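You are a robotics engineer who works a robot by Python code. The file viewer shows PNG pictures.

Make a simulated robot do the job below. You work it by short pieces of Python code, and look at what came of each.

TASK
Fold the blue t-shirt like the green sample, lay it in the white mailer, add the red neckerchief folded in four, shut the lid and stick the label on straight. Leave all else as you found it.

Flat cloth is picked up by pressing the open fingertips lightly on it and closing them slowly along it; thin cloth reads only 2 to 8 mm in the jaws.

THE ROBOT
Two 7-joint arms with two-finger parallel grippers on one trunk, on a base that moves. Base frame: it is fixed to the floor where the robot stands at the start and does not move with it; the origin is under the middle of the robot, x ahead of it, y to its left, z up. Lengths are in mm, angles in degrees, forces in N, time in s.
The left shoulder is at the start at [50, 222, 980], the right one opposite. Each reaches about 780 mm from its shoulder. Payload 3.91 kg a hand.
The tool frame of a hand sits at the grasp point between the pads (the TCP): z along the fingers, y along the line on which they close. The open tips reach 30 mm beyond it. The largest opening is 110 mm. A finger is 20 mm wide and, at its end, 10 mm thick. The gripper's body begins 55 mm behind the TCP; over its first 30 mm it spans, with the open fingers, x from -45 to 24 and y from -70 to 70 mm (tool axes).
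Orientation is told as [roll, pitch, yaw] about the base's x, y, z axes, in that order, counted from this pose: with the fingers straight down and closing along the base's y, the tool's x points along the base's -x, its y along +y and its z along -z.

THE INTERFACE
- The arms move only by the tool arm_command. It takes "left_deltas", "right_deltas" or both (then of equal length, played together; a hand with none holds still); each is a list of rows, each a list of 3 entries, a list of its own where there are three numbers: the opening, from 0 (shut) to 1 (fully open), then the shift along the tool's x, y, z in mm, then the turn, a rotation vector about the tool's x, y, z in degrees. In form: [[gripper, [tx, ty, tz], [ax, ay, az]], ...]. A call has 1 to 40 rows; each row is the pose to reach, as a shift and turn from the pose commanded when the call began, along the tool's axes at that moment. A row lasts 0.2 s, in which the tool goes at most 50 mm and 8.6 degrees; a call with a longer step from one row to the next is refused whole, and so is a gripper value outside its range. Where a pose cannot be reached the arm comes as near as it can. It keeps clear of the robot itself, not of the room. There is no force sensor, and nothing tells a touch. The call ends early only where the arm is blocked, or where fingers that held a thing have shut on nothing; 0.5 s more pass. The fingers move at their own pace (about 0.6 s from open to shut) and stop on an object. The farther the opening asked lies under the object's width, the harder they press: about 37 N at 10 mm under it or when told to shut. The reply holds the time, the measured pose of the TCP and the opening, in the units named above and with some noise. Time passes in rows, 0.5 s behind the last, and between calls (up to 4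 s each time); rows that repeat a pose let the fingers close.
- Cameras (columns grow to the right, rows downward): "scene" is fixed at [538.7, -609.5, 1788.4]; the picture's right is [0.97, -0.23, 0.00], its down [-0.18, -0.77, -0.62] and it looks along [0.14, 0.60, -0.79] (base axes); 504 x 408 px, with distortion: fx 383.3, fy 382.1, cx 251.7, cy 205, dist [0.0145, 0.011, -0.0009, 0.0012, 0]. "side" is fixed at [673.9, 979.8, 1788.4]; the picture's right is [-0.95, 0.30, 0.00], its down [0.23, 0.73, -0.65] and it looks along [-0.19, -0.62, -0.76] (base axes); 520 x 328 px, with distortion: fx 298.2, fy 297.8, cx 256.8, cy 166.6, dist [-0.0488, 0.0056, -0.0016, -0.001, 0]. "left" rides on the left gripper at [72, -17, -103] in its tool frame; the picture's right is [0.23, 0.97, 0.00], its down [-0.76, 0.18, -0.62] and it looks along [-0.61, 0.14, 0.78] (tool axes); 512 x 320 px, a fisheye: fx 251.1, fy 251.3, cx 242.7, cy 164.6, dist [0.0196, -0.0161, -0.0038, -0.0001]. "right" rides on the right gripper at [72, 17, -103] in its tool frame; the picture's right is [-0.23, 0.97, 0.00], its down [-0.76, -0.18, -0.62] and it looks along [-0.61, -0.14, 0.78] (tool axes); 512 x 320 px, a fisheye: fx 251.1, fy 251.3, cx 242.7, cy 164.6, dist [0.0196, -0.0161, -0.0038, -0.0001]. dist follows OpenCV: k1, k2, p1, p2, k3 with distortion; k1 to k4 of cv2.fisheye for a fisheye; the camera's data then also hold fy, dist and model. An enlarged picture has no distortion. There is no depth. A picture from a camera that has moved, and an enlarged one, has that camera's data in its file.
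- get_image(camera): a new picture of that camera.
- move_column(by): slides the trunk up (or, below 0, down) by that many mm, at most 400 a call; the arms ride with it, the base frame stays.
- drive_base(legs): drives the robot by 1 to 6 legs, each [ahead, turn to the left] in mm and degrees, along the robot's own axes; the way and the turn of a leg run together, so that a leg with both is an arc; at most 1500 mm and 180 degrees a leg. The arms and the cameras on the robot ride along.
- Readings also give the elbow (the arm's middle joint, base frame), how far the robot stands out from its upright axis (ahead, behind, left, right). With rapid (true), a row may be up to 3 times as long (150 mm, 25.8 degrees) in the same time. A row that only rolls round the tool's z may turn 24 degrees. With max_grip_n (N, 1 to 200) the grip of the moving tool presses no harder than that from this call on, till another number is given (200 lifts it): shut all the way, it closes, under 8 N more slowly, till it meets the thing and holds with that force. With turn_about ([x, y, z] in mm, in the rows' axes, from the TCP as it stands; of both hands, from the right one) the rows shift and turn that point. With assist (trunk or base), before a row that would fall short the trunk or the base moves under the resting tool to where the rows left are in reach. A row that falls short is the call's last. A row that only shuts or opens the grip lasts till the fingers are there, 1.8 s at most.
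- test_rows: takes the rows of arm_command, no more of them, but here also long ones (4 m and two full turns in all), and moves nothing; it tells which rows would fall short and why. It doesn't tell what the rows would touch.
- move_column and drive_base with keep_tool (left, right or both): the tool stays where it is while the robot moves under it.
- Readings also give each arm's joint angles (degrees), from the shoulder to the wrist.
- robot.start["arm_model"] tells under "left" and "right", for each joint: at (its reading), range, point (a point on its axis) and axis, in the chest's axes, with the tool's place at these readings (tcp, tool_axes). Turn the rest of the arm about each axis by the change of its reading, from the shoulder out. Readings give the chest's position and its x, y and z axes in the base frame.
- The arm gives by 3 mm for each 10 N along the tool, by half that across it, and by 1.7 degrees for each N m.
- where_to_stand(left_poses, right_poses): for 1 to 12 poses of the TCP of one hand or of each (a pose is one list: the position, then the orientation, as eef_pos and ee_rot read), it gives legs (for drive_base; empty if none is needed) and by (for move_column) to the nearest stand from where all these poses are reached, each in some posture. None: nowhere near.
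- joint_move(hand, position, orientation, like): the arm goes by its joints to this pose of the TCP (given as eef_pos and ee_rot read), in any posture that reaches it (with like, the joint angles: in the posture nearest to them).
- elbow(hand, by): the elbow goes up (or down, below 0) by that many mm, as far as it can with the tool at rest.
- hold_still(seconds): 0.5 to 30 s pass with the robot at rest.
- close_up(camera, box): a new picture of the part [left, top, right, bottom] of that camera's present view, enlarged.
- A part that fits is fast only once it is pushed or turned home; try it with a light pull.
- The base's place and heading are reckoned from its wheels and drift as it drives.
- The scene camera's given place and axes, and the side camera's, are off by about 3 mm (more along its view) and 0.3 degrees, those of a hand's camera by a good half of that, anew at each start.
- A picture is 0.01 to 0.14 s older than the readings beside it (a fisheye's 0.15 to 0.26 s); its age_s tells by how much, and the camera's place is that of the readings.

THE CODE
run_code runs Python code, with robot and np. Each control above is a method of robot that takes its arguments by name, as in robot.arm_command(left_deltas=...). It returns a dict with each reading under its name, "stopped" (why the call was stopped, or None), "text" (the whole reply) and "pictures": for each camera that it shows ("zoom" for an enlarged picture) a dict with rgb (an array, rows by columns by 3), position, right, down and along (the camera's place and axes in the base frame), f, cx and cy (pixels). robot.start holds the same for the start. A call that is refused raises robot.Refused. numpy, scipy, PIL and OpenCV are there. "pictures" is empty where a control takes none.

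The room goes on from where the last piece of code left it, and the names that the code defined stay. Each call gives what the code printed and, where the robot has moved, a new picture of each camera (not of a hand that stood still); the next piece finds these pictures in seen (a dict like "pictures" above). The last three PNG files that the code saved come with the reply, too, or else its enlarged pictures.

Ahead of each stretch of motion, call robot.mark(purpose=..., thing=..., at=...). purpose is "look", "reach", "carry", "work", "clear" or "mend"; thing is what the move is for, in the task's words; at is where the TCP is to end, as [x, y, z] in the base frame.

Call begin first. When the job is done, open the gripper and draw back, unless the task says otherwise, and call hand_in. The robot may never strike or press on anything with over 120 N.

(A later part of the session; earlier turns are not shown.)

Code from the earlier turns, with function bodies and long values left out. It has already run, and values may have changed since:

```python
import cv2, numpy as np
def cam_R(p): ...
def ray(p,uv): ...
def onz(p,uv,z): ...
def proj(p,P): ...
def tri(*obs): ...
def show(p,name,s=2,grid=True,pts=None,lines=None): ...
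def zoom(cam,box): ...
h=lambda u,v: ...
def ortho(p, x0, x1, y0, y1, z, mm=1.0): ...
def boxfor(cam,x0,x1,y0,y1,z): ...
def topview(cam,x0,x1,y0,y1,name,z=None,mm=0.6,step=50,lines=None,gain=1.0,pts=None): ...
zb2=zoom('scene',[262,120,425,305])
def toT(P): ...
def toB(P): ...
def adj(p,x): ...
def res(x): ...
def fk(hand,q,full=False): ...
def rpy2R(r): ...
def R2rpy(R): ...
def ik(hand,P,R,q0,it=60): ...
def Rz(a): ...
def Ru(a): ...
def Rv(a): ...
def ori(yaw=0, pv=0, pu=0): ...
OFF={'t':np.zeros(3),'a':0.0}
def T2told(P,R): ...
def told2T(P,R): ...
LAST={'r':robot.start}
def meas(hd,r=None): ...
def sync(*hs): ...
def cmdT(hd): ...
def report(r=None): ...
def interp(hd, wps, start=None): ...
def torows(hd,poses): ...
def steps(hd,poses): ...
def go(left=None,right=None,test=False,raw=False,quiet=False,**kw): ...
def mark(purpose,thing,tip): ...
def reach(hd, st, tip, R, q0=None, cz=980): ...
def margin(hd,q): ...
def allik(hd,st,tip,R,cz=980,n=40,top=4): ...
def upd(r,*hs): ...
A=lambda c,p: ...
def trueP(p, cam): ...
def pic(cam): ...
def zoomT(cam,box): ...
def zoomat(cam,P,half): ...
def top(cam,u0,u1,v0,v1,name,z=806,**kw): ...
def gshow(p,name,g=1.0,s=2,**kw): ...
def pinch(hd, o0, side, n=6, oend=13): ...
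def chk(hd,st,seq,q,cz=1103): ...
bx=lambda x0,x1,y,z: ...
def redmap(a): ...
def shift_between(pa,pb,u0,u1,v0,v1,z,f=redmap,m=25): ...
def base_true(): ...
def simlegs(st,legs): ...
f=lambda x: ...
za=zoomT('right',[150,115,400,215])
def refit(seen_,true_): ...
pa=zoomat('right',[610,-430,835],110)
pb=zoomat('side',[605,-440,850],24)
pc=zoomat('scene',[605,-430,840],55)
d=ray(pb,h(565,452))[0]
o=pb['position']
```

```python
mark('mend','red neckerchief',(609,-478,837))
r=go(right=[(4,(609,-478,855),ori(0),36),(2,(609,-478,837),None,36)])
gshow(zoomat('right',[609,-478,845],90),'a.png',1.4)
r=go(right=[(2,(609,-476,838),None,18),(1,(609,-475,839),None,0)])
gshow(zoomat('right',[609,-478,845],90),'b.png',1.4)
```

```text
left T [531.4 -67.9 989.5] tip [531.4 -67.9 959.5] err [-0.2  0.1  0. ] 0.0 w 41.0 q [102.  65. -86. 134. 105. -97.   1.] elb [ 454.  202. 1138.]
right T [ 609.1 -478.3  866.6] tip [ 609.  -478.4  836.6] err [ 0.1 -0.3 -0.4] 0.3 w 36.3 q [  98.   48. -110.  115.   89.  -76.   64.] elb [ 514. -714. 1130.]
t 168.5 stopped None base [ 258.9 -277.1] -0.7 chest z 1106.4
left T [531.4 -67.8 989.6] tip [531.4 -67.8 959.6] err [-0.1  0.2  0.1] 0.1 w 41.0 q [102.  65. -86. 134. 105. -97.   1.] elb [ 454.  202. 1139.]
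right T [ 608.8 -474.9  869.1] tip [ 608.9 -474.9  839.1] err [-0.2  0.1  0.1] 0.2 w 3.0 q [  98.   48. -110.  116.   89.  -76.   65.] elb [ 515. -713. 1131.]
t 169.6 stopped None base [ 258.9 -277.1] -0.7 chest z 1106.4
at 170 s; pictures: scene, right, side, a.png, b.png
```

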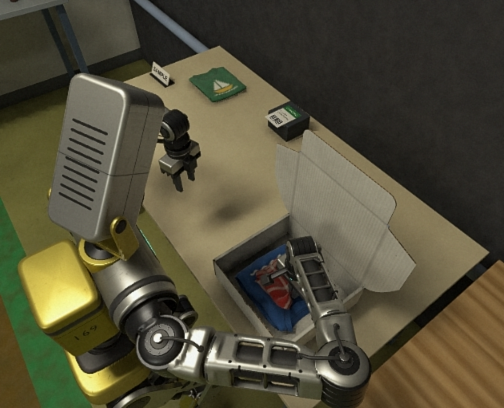

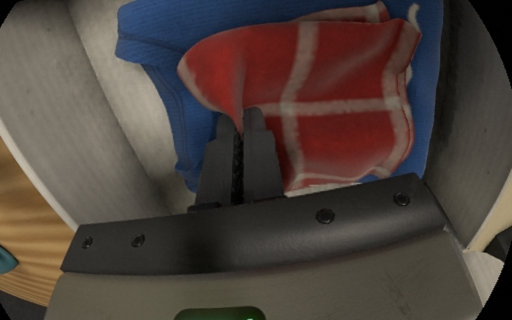

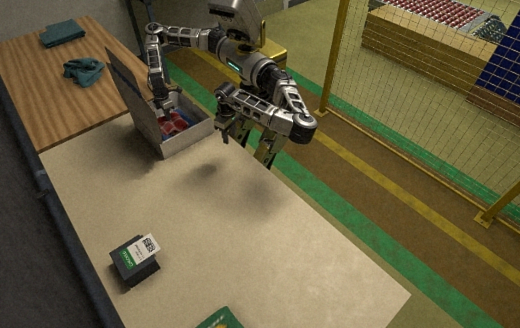

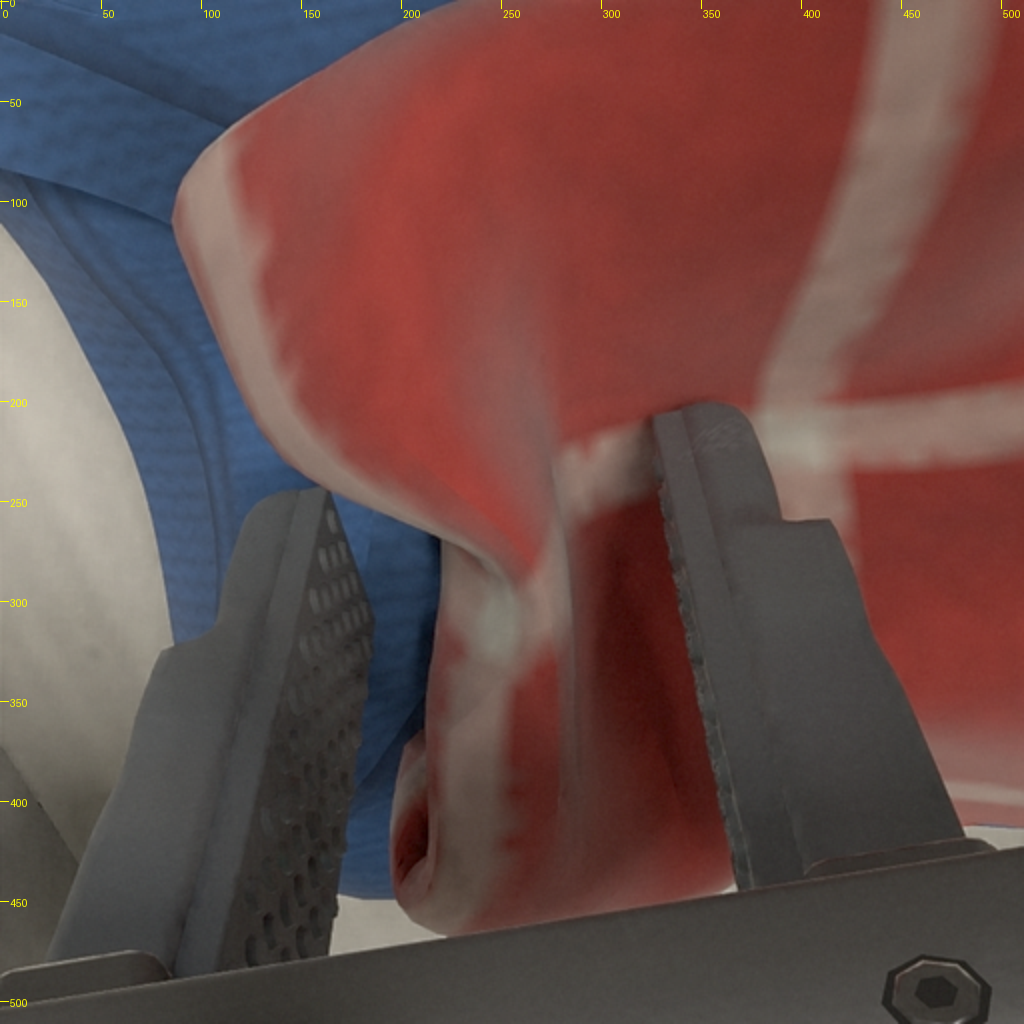

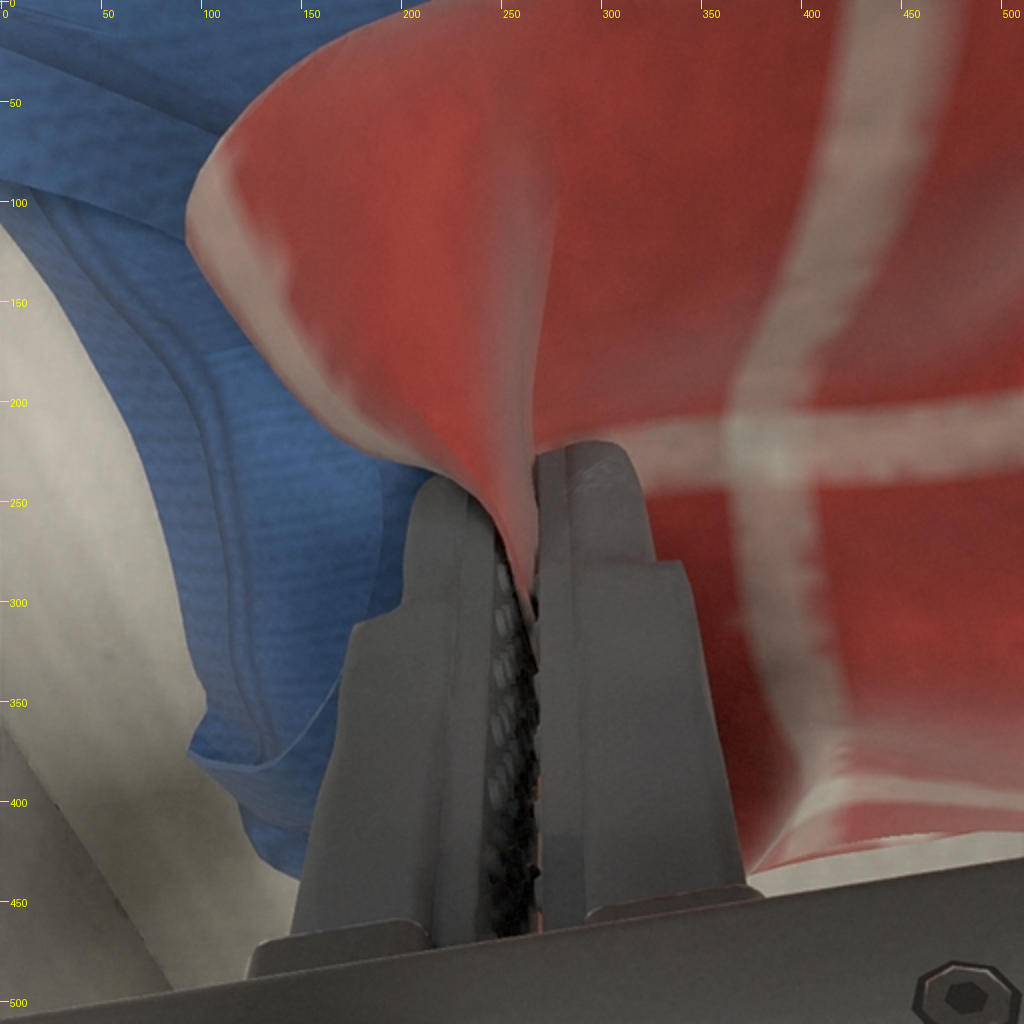

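```python
Rr=[(4,(609,-455,935),ori(0,0,-8),0),(5,(609,-488,975),ori(0,0,-46),0)]
go(right=Rr,test=True)
r=go(right=Rr)
gshow(zoomat('right',[609,-500,920],130),'a.png',1.3);gshow(zoomat('side',[605,-500,910],26),'b.png',1.4);gshow(zoomat('scene',[605,-500,910],65),'c.png',1.4)
```

```text
{'right': (np.float64(31.8), np.float64(7.6))} 9
every row is in reach
left T [531.6 -67.9 990. ] tip [531.6 -67.9 960. ] err [0.  0.  0.5] 0.1 w 41.0 q [103.  65. -86. 134. 105. -98.   1.] elb [ 454.  202. 1137.]
right T [ 608.8 -466.7  996.2] tip [ 609.  -488.3  975.4] err [-0.2 -0.2  0.4] 0.4 w 2.9 q [ 124.   14. -124.  106.  106. -105.   74.] elb [ 553. -562. 1261.]
t 171.9 stopped None base [ 258.9 -277.1] -0.7 chest z 1104.4
at 173 s; pictures: scene, right, side, a.png, b.png, c.png
```

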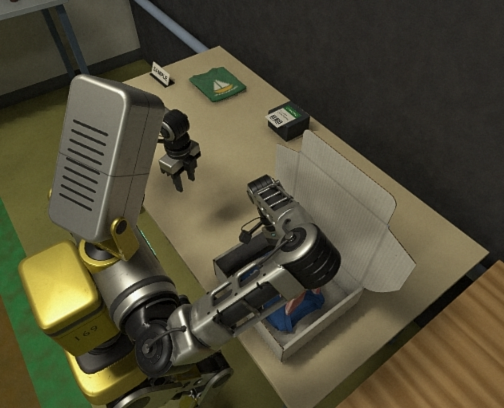

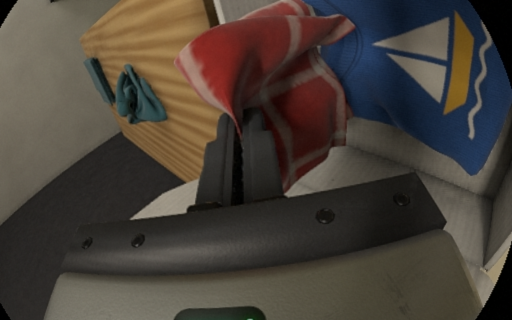

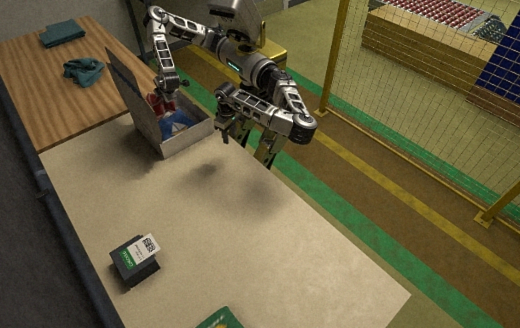

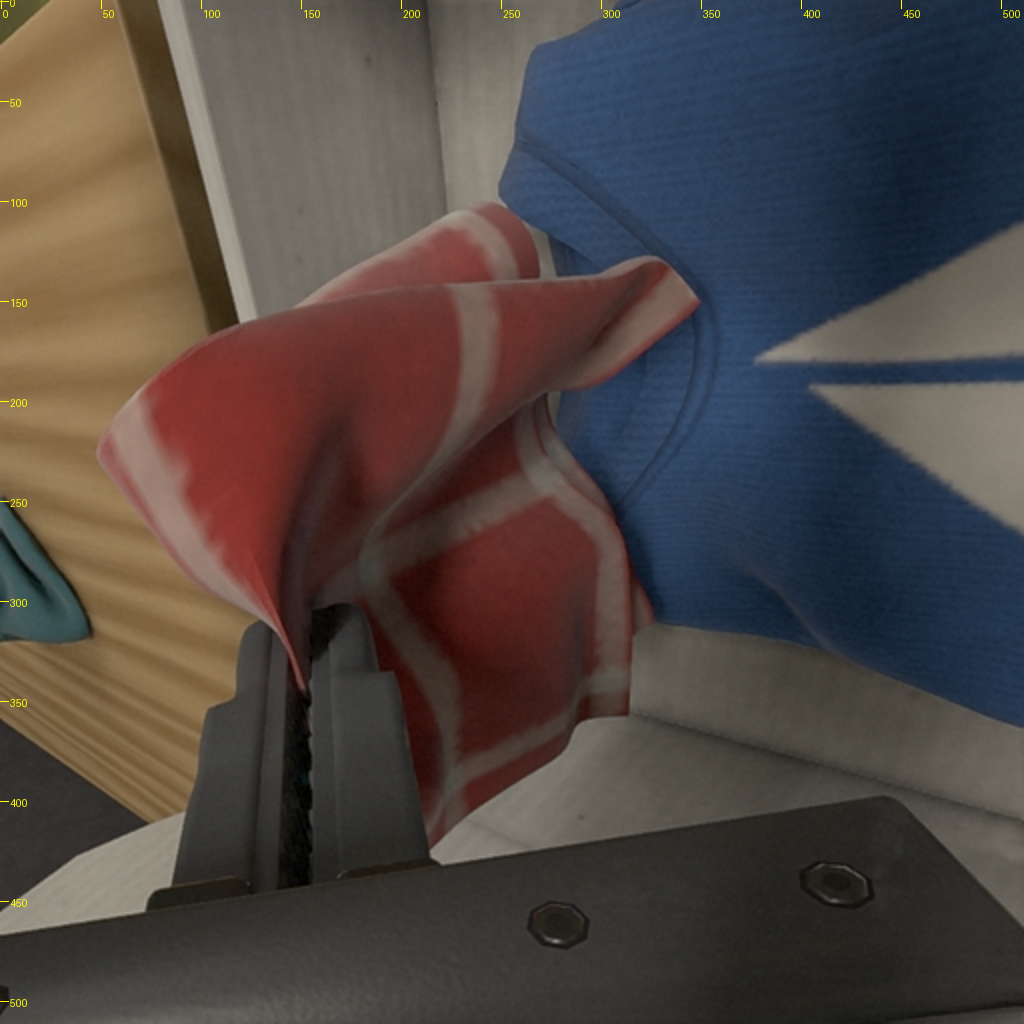

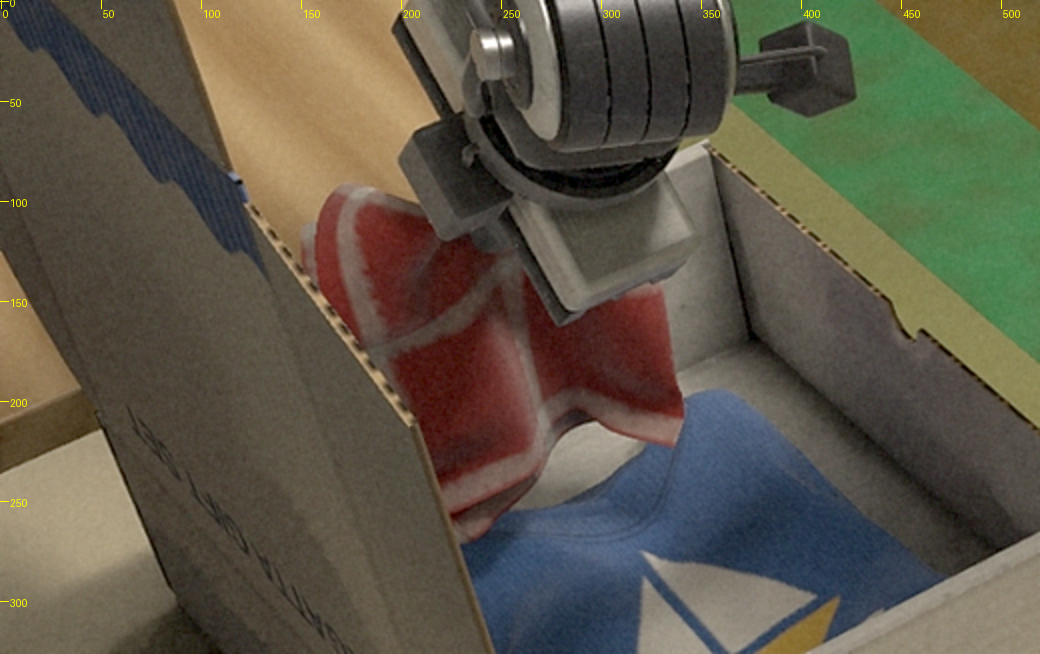

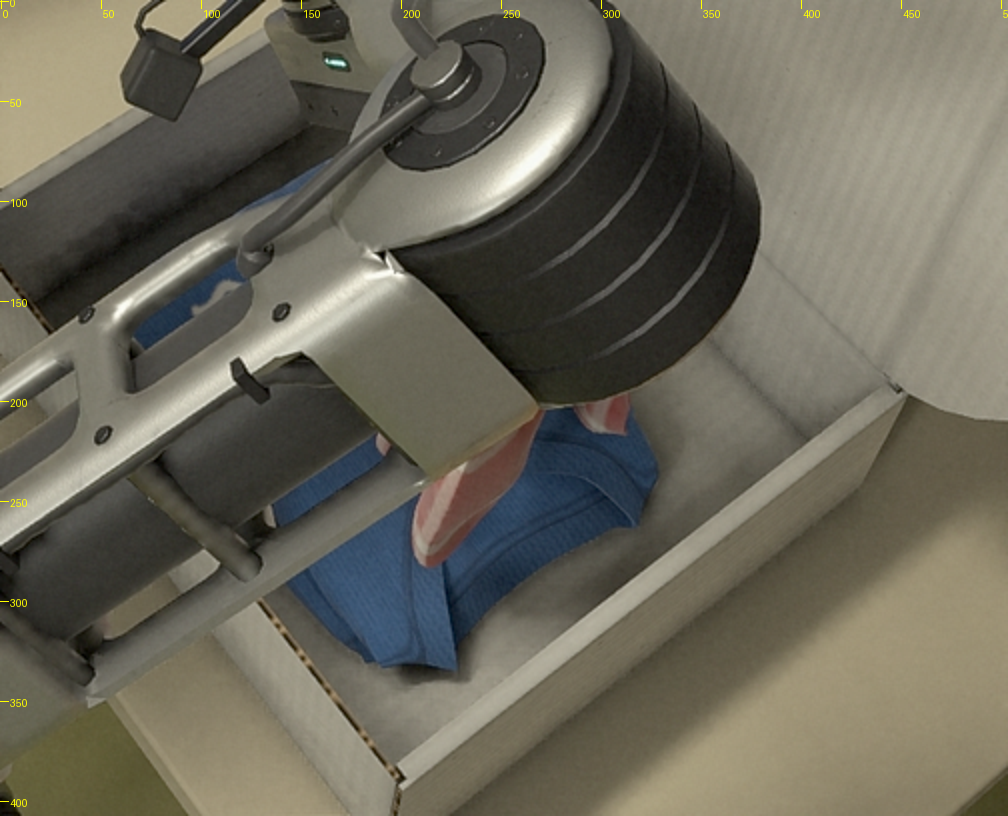

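```python
mark('mend','red neckerchief',(610,-395,848))
Rr=[(3,(610,-525,948),ori(0,0,-52),0),(3,(610,-485,930),ori(0,0,-54),0),(3,(610,-445,902),ori(0,0,-48),0),(3,(610,-415,872),ori(0,0,-32),0),(4,(610,-393,849),ori(0,0,-12),0)]
go(right=Rr,test=True)
r=go(right=Rr)
gshow(zoomat('right',[609,-440,840],130),'a.png',1.3);gshow(zoomat('side',[605,-440,850],24),'b.png',1.4);gshow(zoomat('scene',[605,-430,840],55),'c.png',1.4)
```

```text
{'right': (np.float64(22.8), np.float64(5.3))} 16
every row is in reach
left T [531.6 -67.7 989.6] tip [531.6 -67.7 959.6] err [-0.   0.2  0.1] 0.1 w 41.0 q [102.  65. -86. 134. 105. -97.   1.] elb [ 454.  202. 1138.]
right T [ 610.2 -386.7  878.3] tip [ 610.1 -392.8  848.9] err [ 0.2  0.1 -0. ] 0.3 w 2.9 q [ 108.   21. -118.  107.   98.  -77.   79.] elb [ 579. -595. 1183.]
t 176.5 stopped None base [ 258.9 -277.1] -0.7 chest z 1105.3
at 177 s; pictures: scene, right, side, a.png, b.png, c.png
```

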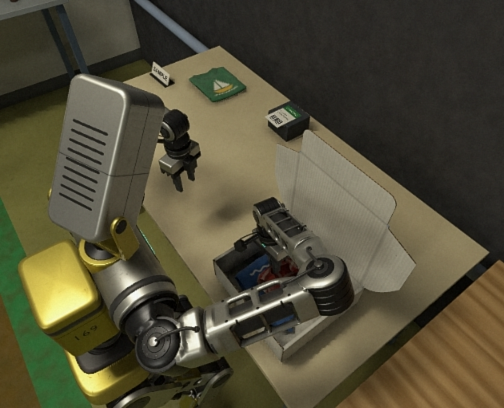

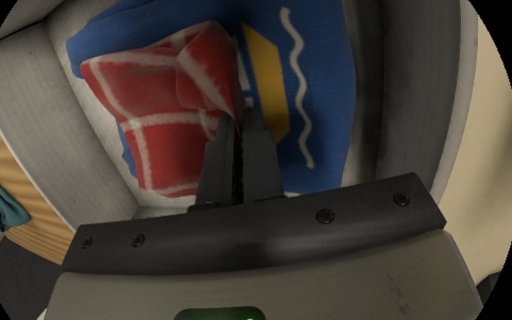

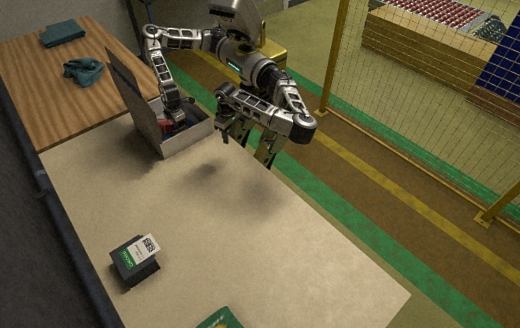

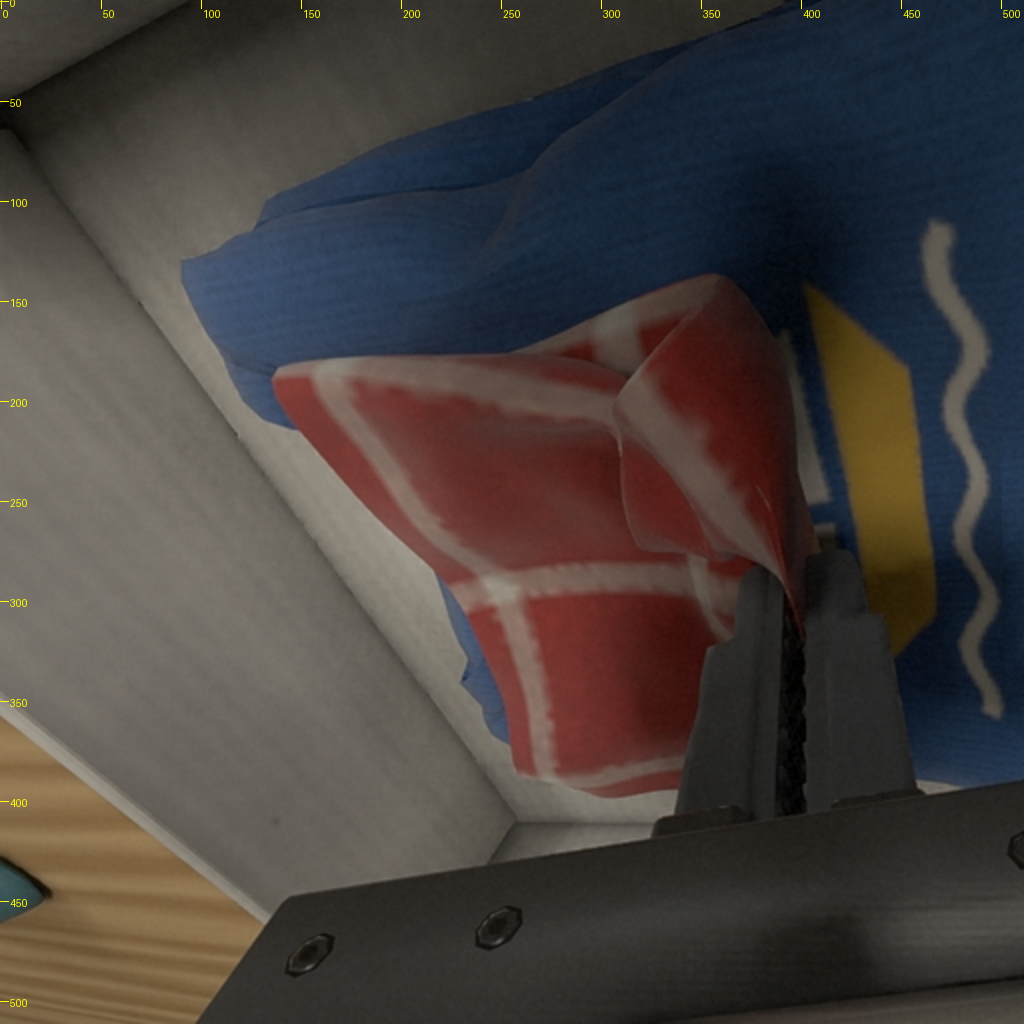

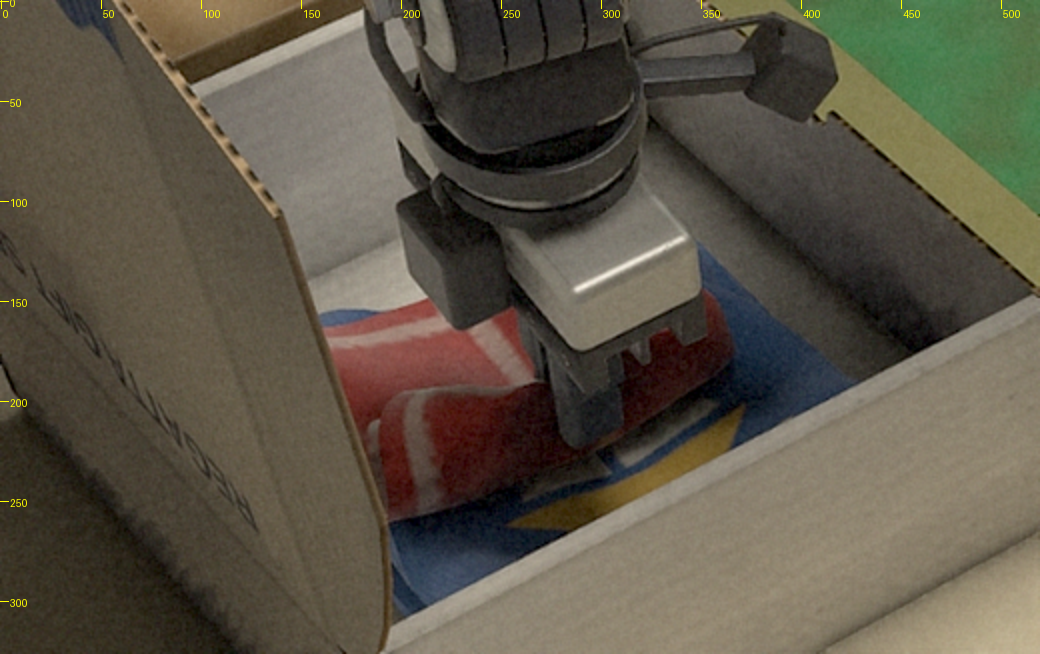

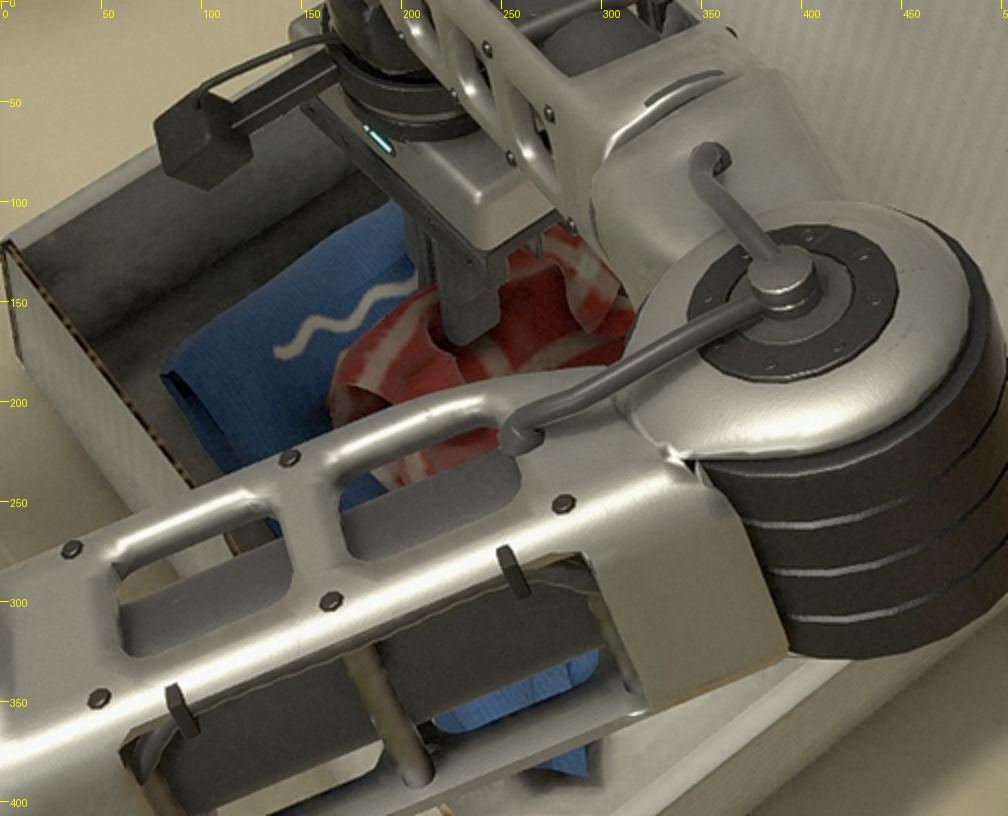

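```python
mark('clear','red neckerchief',(606,-385,940))
r=go(right=[(2,(610,-386,846),ori(0,0,-2),26),(3,(610,-366,850),ori(0,0,18),54),(4,(606,-395,945),ori(0,0,2),50)])
gshow(zoomat('right',[610,-430,835],110),'a.png',1.3);gshow(zoomat('side',[605,-440,850],24),'b.png',1.4);gshow(zoomat('scene',[605,-430,840],55),'c.png',1.4)
```

```text
left T [531.5 -67.9 989.6] tip [531.4 -67.9 959.6] err [-0.1  0.   0.1] 0.0 w 41.0 q [103.  65. -86. 134. 105. -98.   1.] elb [ 454.  202. 1137.]
right T [ 605.6 -396.   975.9] tip [ 605.6 -394.9  945.9] err [-0.4  0.1  0.9] 0.2 w 51.0 q [ 115.   35. -107.  112.  109.  -78.   71.] elb [ 537. -660. 1208.]
t 179.0 stopped None base [ 259.  -277.1] -0.7 chest z 1104.4
at 179 s; pictures: scene, right, side, a.png, b.png, c.png
```

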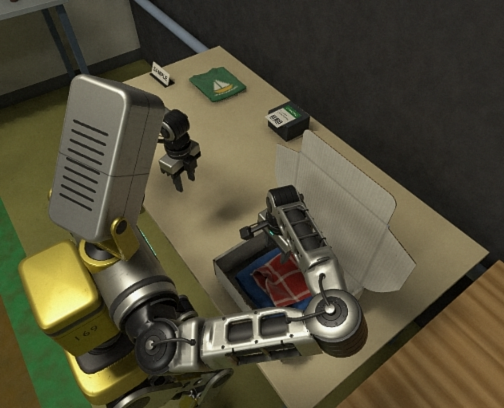

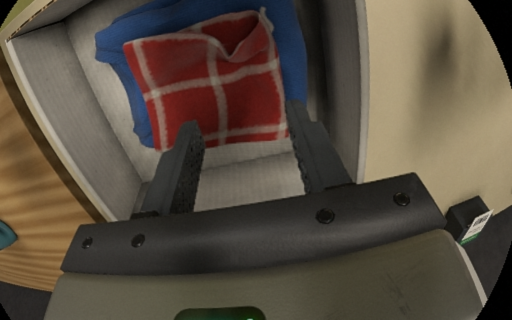

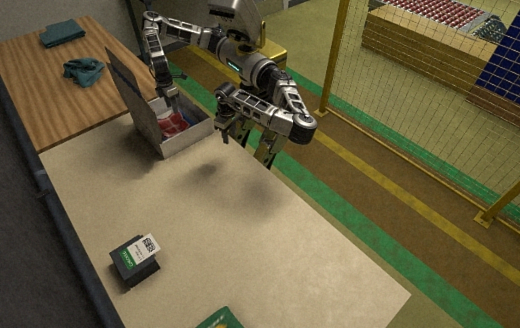

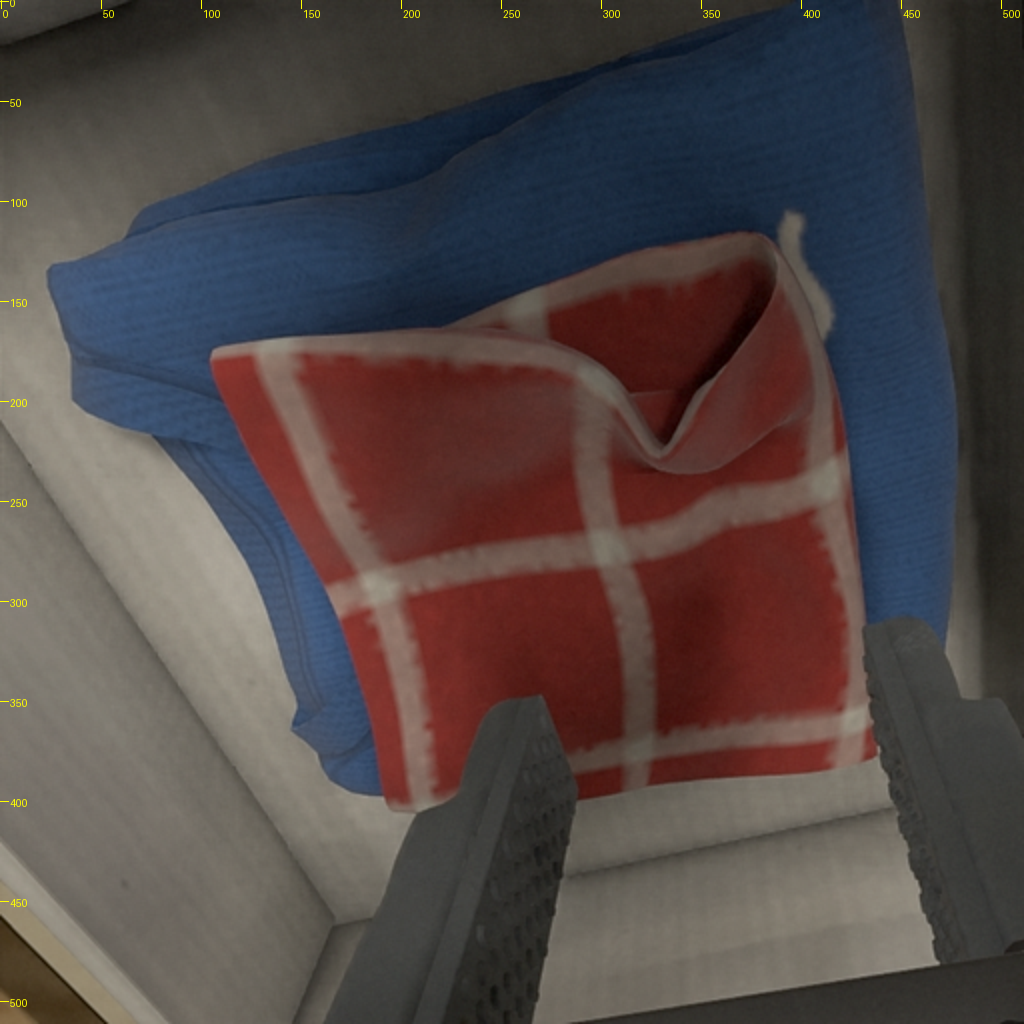

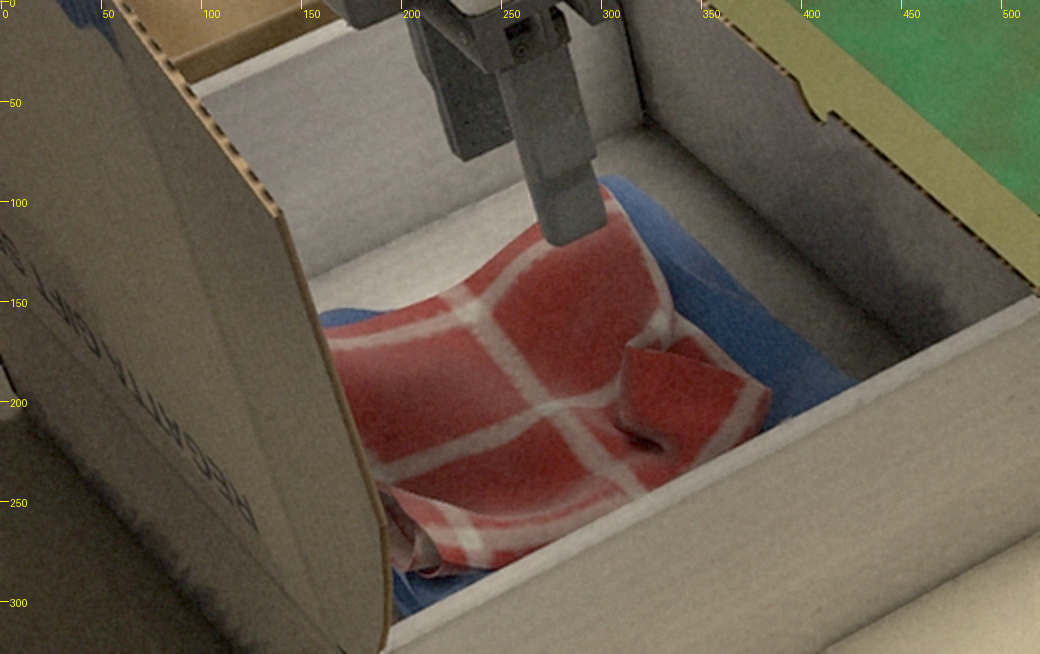

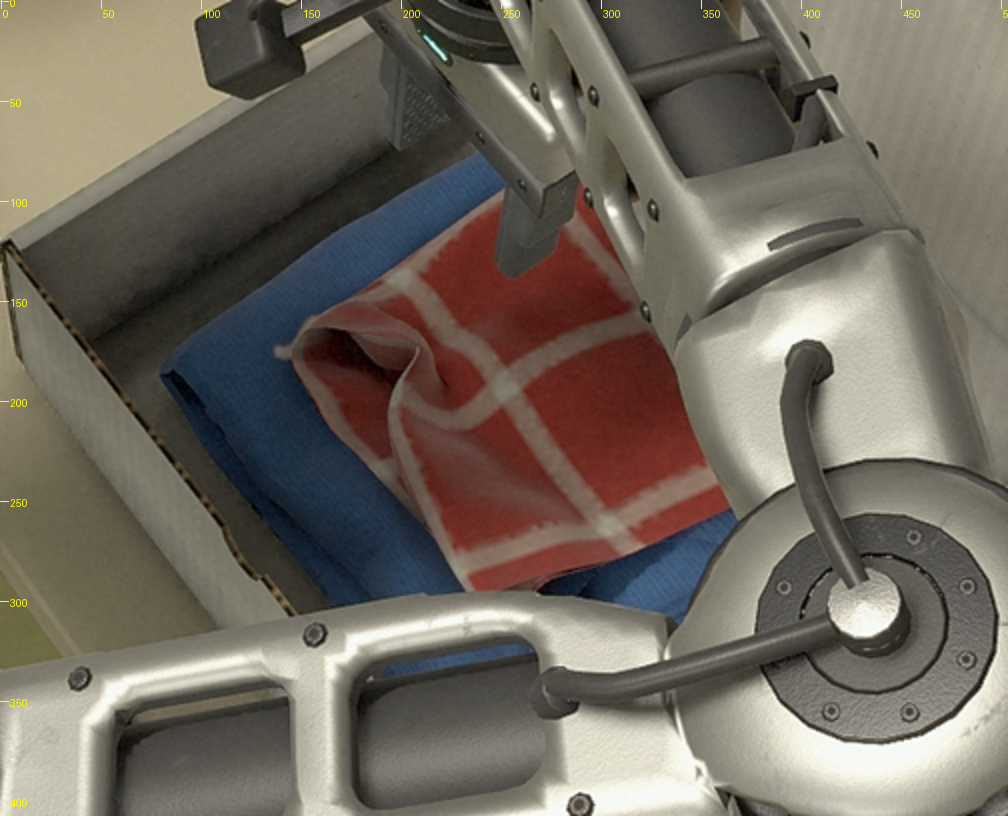

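```python
pa=zoomat('right',[610,-430,835],110);pb=zoomat('side',[605,-440,850],24);pc=zoomat('scene',[605,-430,840],55)
for n,o in{'centre':[(pa,h(608,550)),(pc,h(505,385)),(pb,h(555,408))],'pucker':[(pa,h(662,455)),(pc,h(418,350)),(pb,h(628,347))],'near cross':[(pa,h(597,380)),(pc,h(397,408)),(pb,h(660,325))],
 'free cross':[(pa,h(378,588)),(pc,h(607,527)),(pb,h(470,315))],'near free corner':[(pa,h(212,352)),(pb,h(605,187))],'fold corner':[(pa,h(770,240)),(pc,h(295,345)),(pb,h(770,392))],'fold mid':[(pa,h(825,487)),(pc,h(405,278))]}.items(): print(n,*tri(*o))
top('right',500,740,-560,-320,'a.png',z=838,mm=0.27,step=20,gain=1.4)
```

```text
centre [ 612.1 -419.5  836.3] [2.2, 1.6, 1.3]
pucker [ 586.5 -398.9  862.8] [1.2, 0.7, 1.1]
near cross [ 569.  -409.7  855.7] [0.7, 0.4, 1.0]
free cross [ 608.  -484.7  834.3] [2.4, 1.7, 1.6]
near free corner [ 544.4 -490.2  854. ] [0.8, 0.8]
fold corner [ 554.7 -365.1  847.8] [2.5, 2.1, 0.9]
fold mid [ 608.8 -362.   840. ] [0.6, 0.6]
at 179 s; pictures: a.png
```

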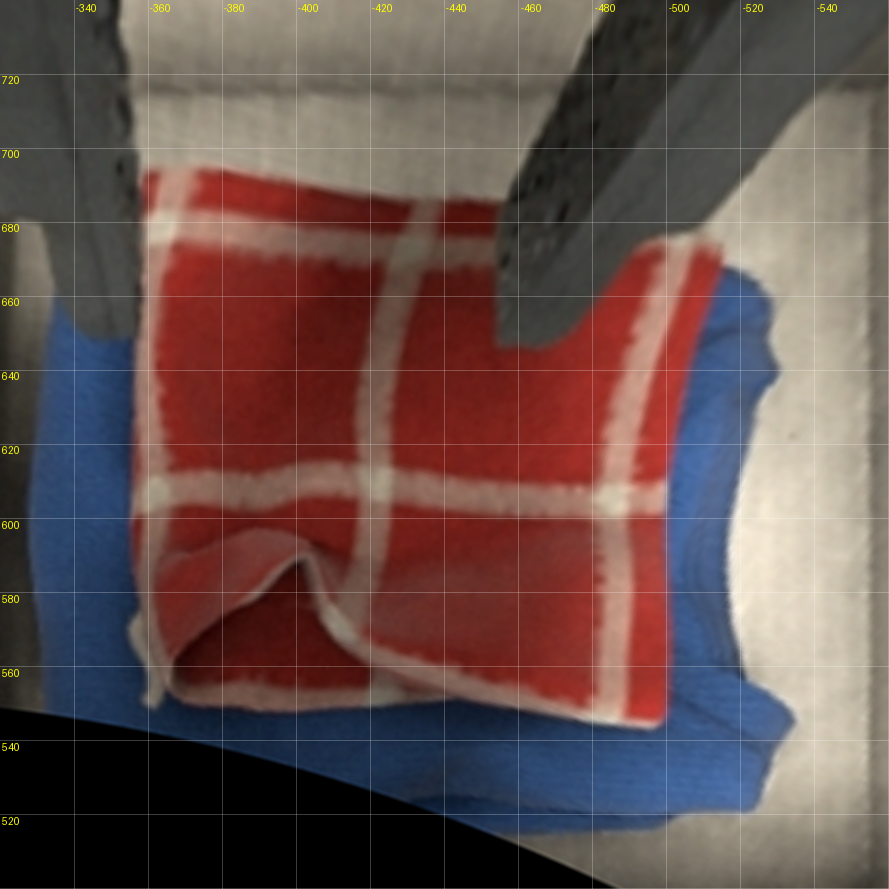

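```python
mark('mend','red neckerchief',(556,-395,832))
r=go(right=[(4,(616,-395,852),ori(0,0,0),13),(2,(598,-395,843),None,13),(3,(566,-395,838),None,13),(2,(555,-395,830),None,13),(5,(585,-420,935),None,24)])
gshow(zoomat('right',[600,-430,835],110),'a.png',1.3);gshow(zoomat('side',[605,-440,850],24),'b.png',1.4);gshow(zoomat('scene',[605,-430,840],55),'c.png',1.4)
```

```text
left T [531.4 -67.8 989.4] tip [531.4 -67.8 959.4] err [-0.1  0.2 -0.1] 0.0 w 41.0 q [102.  65. -86. 134. 105. -97.   1.] elb [ 454.  202. 1138.]
right T [ 584.5 -420.4  965.8] tip [ 584.5 -420.3  935.8] err [-0.5 -0.4  0.8] 0.2 w 24.0 q [ 117.   40. -110.  119.  107.  -78.   72.] elb [ 522. -679. 1209.]
t 182.6 stopped None base [ 258.9 -277.1] -0.7 chest z 1105.1
at 183 s; pictures: scene, right, side, a.png, b.png, c.png
```

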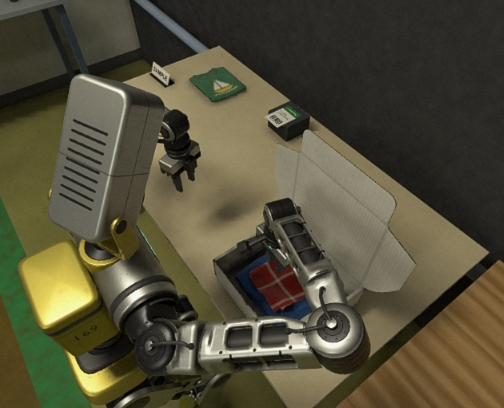

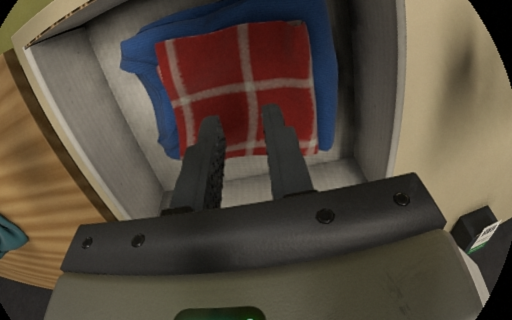

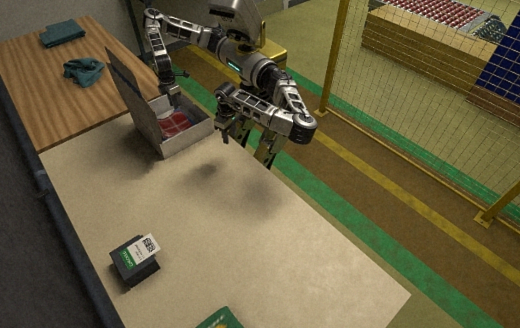

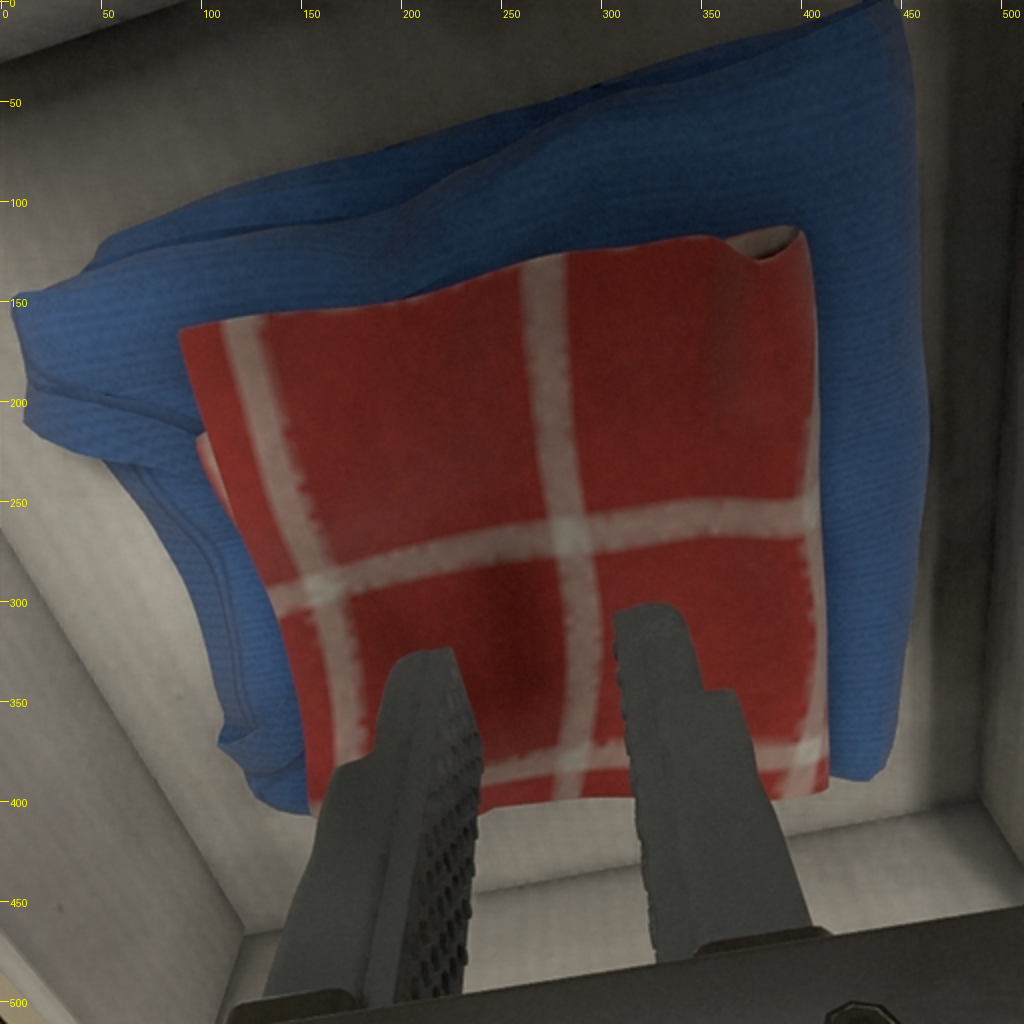

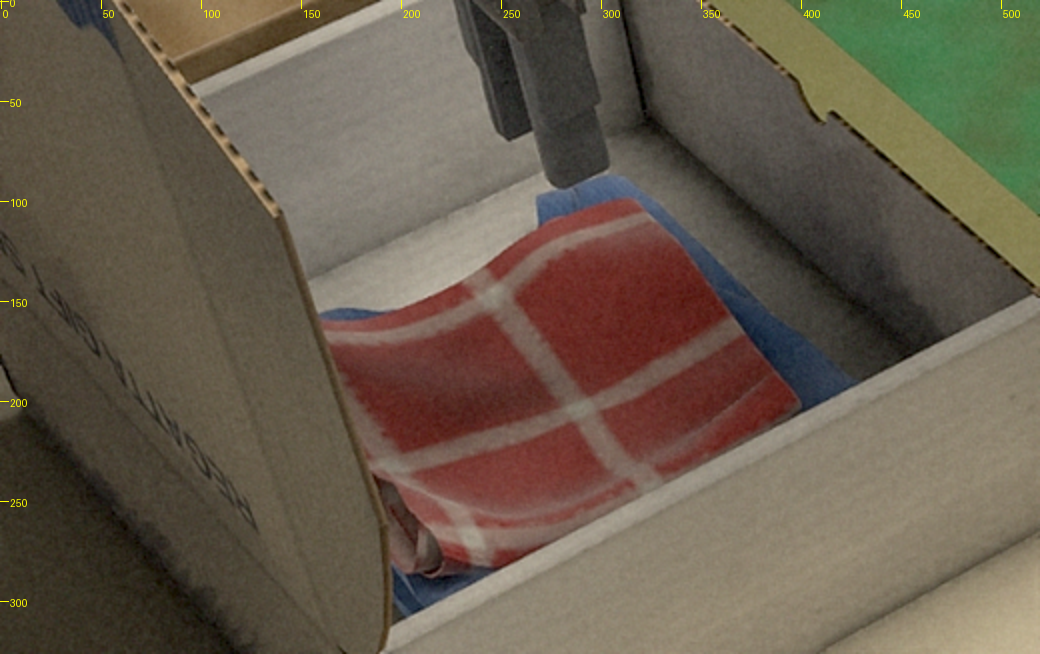

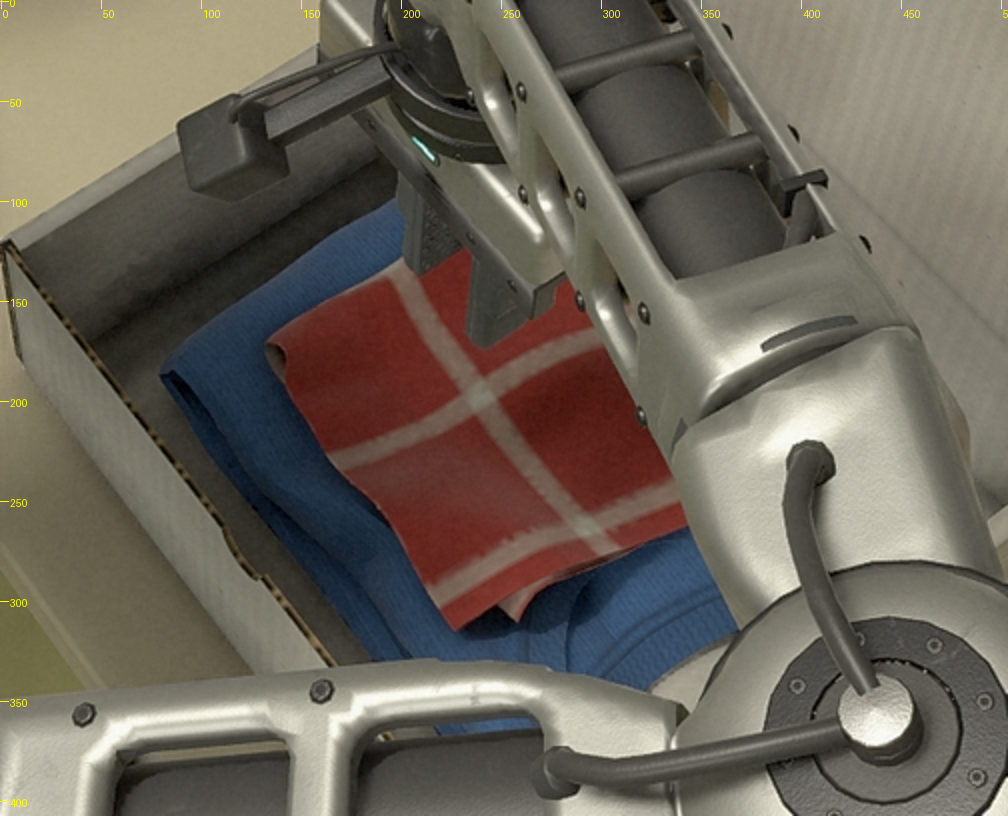

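```python
def onplane(p,uv,n,d0):
    d=ray(p,uv);o=np.array(p['position'],float);n=np.array(n,float)
    return o+d*((d0-o@n)/(d@n))[:,None]
# za was taken before the last refit: bring it into the present frame
def refresh(p,old):
    q=dict(p);A0=Rz(old['a']);A1=Rz(OFF['a'])
    q['position']=A1.T@(A0@p['position']+old['t']-OFF['t'])
    for k in('right','down','along'):q[k]=A1.T@A0@p[k]
    return q
za2=refresh(za,{'a':-0.7,'t':np.array([7.5,4.5,0])})
print('left crease',onplane(za2,[h(850,490),h(900,555)],[1,0,0],740),'hinge',onplane(za2,[h(500,512),h(800,455)],[1,0,0],740))
print('back floor',onz(za2,[h(748,330),h(163,459)],804),'rim',onz(za2,[h(857,448),h(834,440),h(114,592),h(130,584)],896.5))
c2=trueP(zb2,'scene')
print('scene creases',onplane(c2,[h(310,150),h(278,405),h(700,480),h(592,715)],[1,0,0],743))
print('R flap outline',onplane(c2,[h(597,740),h(640,755),h(680,758),h(715,755),h(750,747),h(823,635),h(706,478)],[1,0,0],745))
print('front flap',onplane(c2,[h(322,137),h(328,65),h(350,42),h(712,325),h(737,375),h(697,460),h(330,148),h(680,450)],[1,0,0],745))
st=tuple(base_true());VC=-437.6
def flappose(side,phi,d=48,z=1103,beta=28,back=0,uc=742.5,half=134.5):
    # side +1 left, -1 right; returns tip position and R
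    R=ori(-90*side,0,-beta*side);P=np.array([0,side*d,0])-back*R[:,2];A_=Rz(side*phi)
    return np.array([uc,VC+side*half,z])+A_@P,A_@R
for hd,side in(('left',1),('right',-1)):
    chk(hd,st,[tuple(a.round(0) if a.ndim==1 else a for a in flappose(side,p,back=b)) for p,b in((0,70),(0,0),(40,0),(80,0),(115,0),(90,70))],LAST['r'][hd+'_joint angles'],cz=1238)
```

```text
left crease [[ 740.  -301.4  922.9]
 [ 740.  -300.1  957.7]] hinge [[ 740.  -422.1  898.3]
 [ 740.  -309.4  898.8]]
back floor [[ 740.5 -297.4  804. ]
 [ 742.7 -580.8  804. ]] rim [[ 743.8 -288.   896.5]
 [ 737.9 -296.6  896.5]
 [ 744.6 -587.5  896.5]
 [ 741.9 -579.1  896.5]]
scene creases [[ 743.  -297.  1142.5]
 [ 743.  -298.   913.5]
 [ 743.  -572.4 1148.2]
 [ 743.  -575.4  917.4]]
R flap outline [[ 745.  -583.6  897. ]
 [ 745.  -608.9  920.3]
 [ 745.  -628.1  949.1]
 [ 745.  -642.3  976.9]
 [ 745.  -654.4 1006.3]
 [ 745.  -653.6 1118.6]
 [ 745.  -573.7 1149.6]]
front flap [[ 745.  -302.7 1155.5]
 [ 745.  -300.  1204.4]
 [ 745.  -313.  1228.7]
 [ 745.  -546.7 1233.3]
 [ 745.  -566.1 1218.5]
 [ 745.  -566.2 1155.4]
 [ 745.  -309.7 1152.8]
 [ 745.  -556.8 1152.8]]
left [ 742. -222. 1165.] [ 96.  31. -77.  77. 110. -86. -39.] 0.1 [ 545.   73. 1272.]
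left [ 742. -255. 1103.] [ 90.  29. -79.  79. 105. -78. -38.] 0.1 [ 553.   60. 1244.]
left [ 712. -266. 1103.] [ 97.  33. -87. 104.  86. -69.  24.] 0.1 [ 541.   81. 1269.]
left [ 695. -295. 1103.] [102.  19. -92. 105.  74. -83.  80.] 0.0 [ 563.   10. 1298.]
left [ 699. -323. 1103.] [104.   1. -94.  87.  78. -97. 111.] 0.0 [ 568.  -81. 1309.]
left [ 662. -303. 1165.] [109.  14. -86. 104.  82. -94.  92.] 0.0 [ 557.  -15. 1337.]
right [ 742. -653. 1165.] [ 109.   49. -101.   48.  125. -101.  -88.] 0.2 [ 461. -720. 1302.]
right [ 742. -620. 1103.] [ 102.   52. -100.   60.  124.  -91.  -83.] 0.3 [ 454. -732. 1276.]
right [ 712. -609. 1103.] [ 109.   70. -103.   95.  110.  -70.  -30.] 0.0 [ 373. -779. 1273.]
right [ 695. -580. 1103.] [ 115.   70. -107.  116.   84.  -69.   36.] 0.0 [ 369. -779. 1283.]
right [ 699. -552. 1103.] [ 115.   55. -109.  116.   76.  -83.   85.] 0.0 [ 433. -739. 1312.]
right [ 662. -572. 1165.] [ 124.   69. -104.  121.   88.  -82.   50.] 0.0 [ 363. -777. 1303.]
at 183 s; pictures: none, as the robot has not moved
```

```python
UC,HALF=742.5,137.
fp=lambda side,phi,**k:flappose(side,phi,uc=UC,half=HALF,**k)
PL,RL=fp(1,0,back=50);PR,RR=fp(-1,0,back=50)
mark('reach','lid of the mailer',PR)
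upd(robot.move_column(by=132))
L=[(7,(660,-150,1150),ori(-82,0,-16),44),(6,PL,RL,44)]
Rr=[(7,(635,-610,1150),ori(52,0,15),44),(6,PR,RR,44)]
go(left=L,right=Rr,test=True)
r=go(left=L,right=Rr)
def flapline(side,phi=0,uc=None,half=None):
    o=np.array([uc or UC,VC+side*(half or HALF),898.5]);e=Rz(side*phi)@np.array([0,side,0.])
    return [o+e*d+[0,0,s] for d,s in[(0,0),(9,0),(35,22),(54,51),(68,79),(81,108),(81,219),(0,251),(0,0)]]
gshow(pic('left'),'a.png',1.2,lines=[flapline(1)]);gshow(pic('right'),'b.png',1.2,lines=[flapline(-1)])
```

```text
{'left': (np.float64(26.1), np.float64(2.8)), 'right': (np.float64(42.9), np.float64(7.7))} 13
every row is in reach
left T [ 742.5 -214.9 1174.8] tip [ 742.5 -229.  1148.3] err [-0.   0.1  1.2] 0.1 w 43.8 q [ 95.  31. -77.  78. 109. -84. -39.] elb [ 576.   77. 1263.]
right T [ 743.4 -660.  1175.2] tip [ 743.3 -646.  1148.7] err [0.9 0.1 1.6] 0.3 w 44.0 q [ 106.   50.  -98.   50.  123. -100.  -86.] elb [ 504. -718. 1291.]
t 187.7 stopped None base [ 258.9 -277.1] -0.7 chest z 1236.0
at 188 s; pictures: scene, right, left, side, a.png, b.png
```

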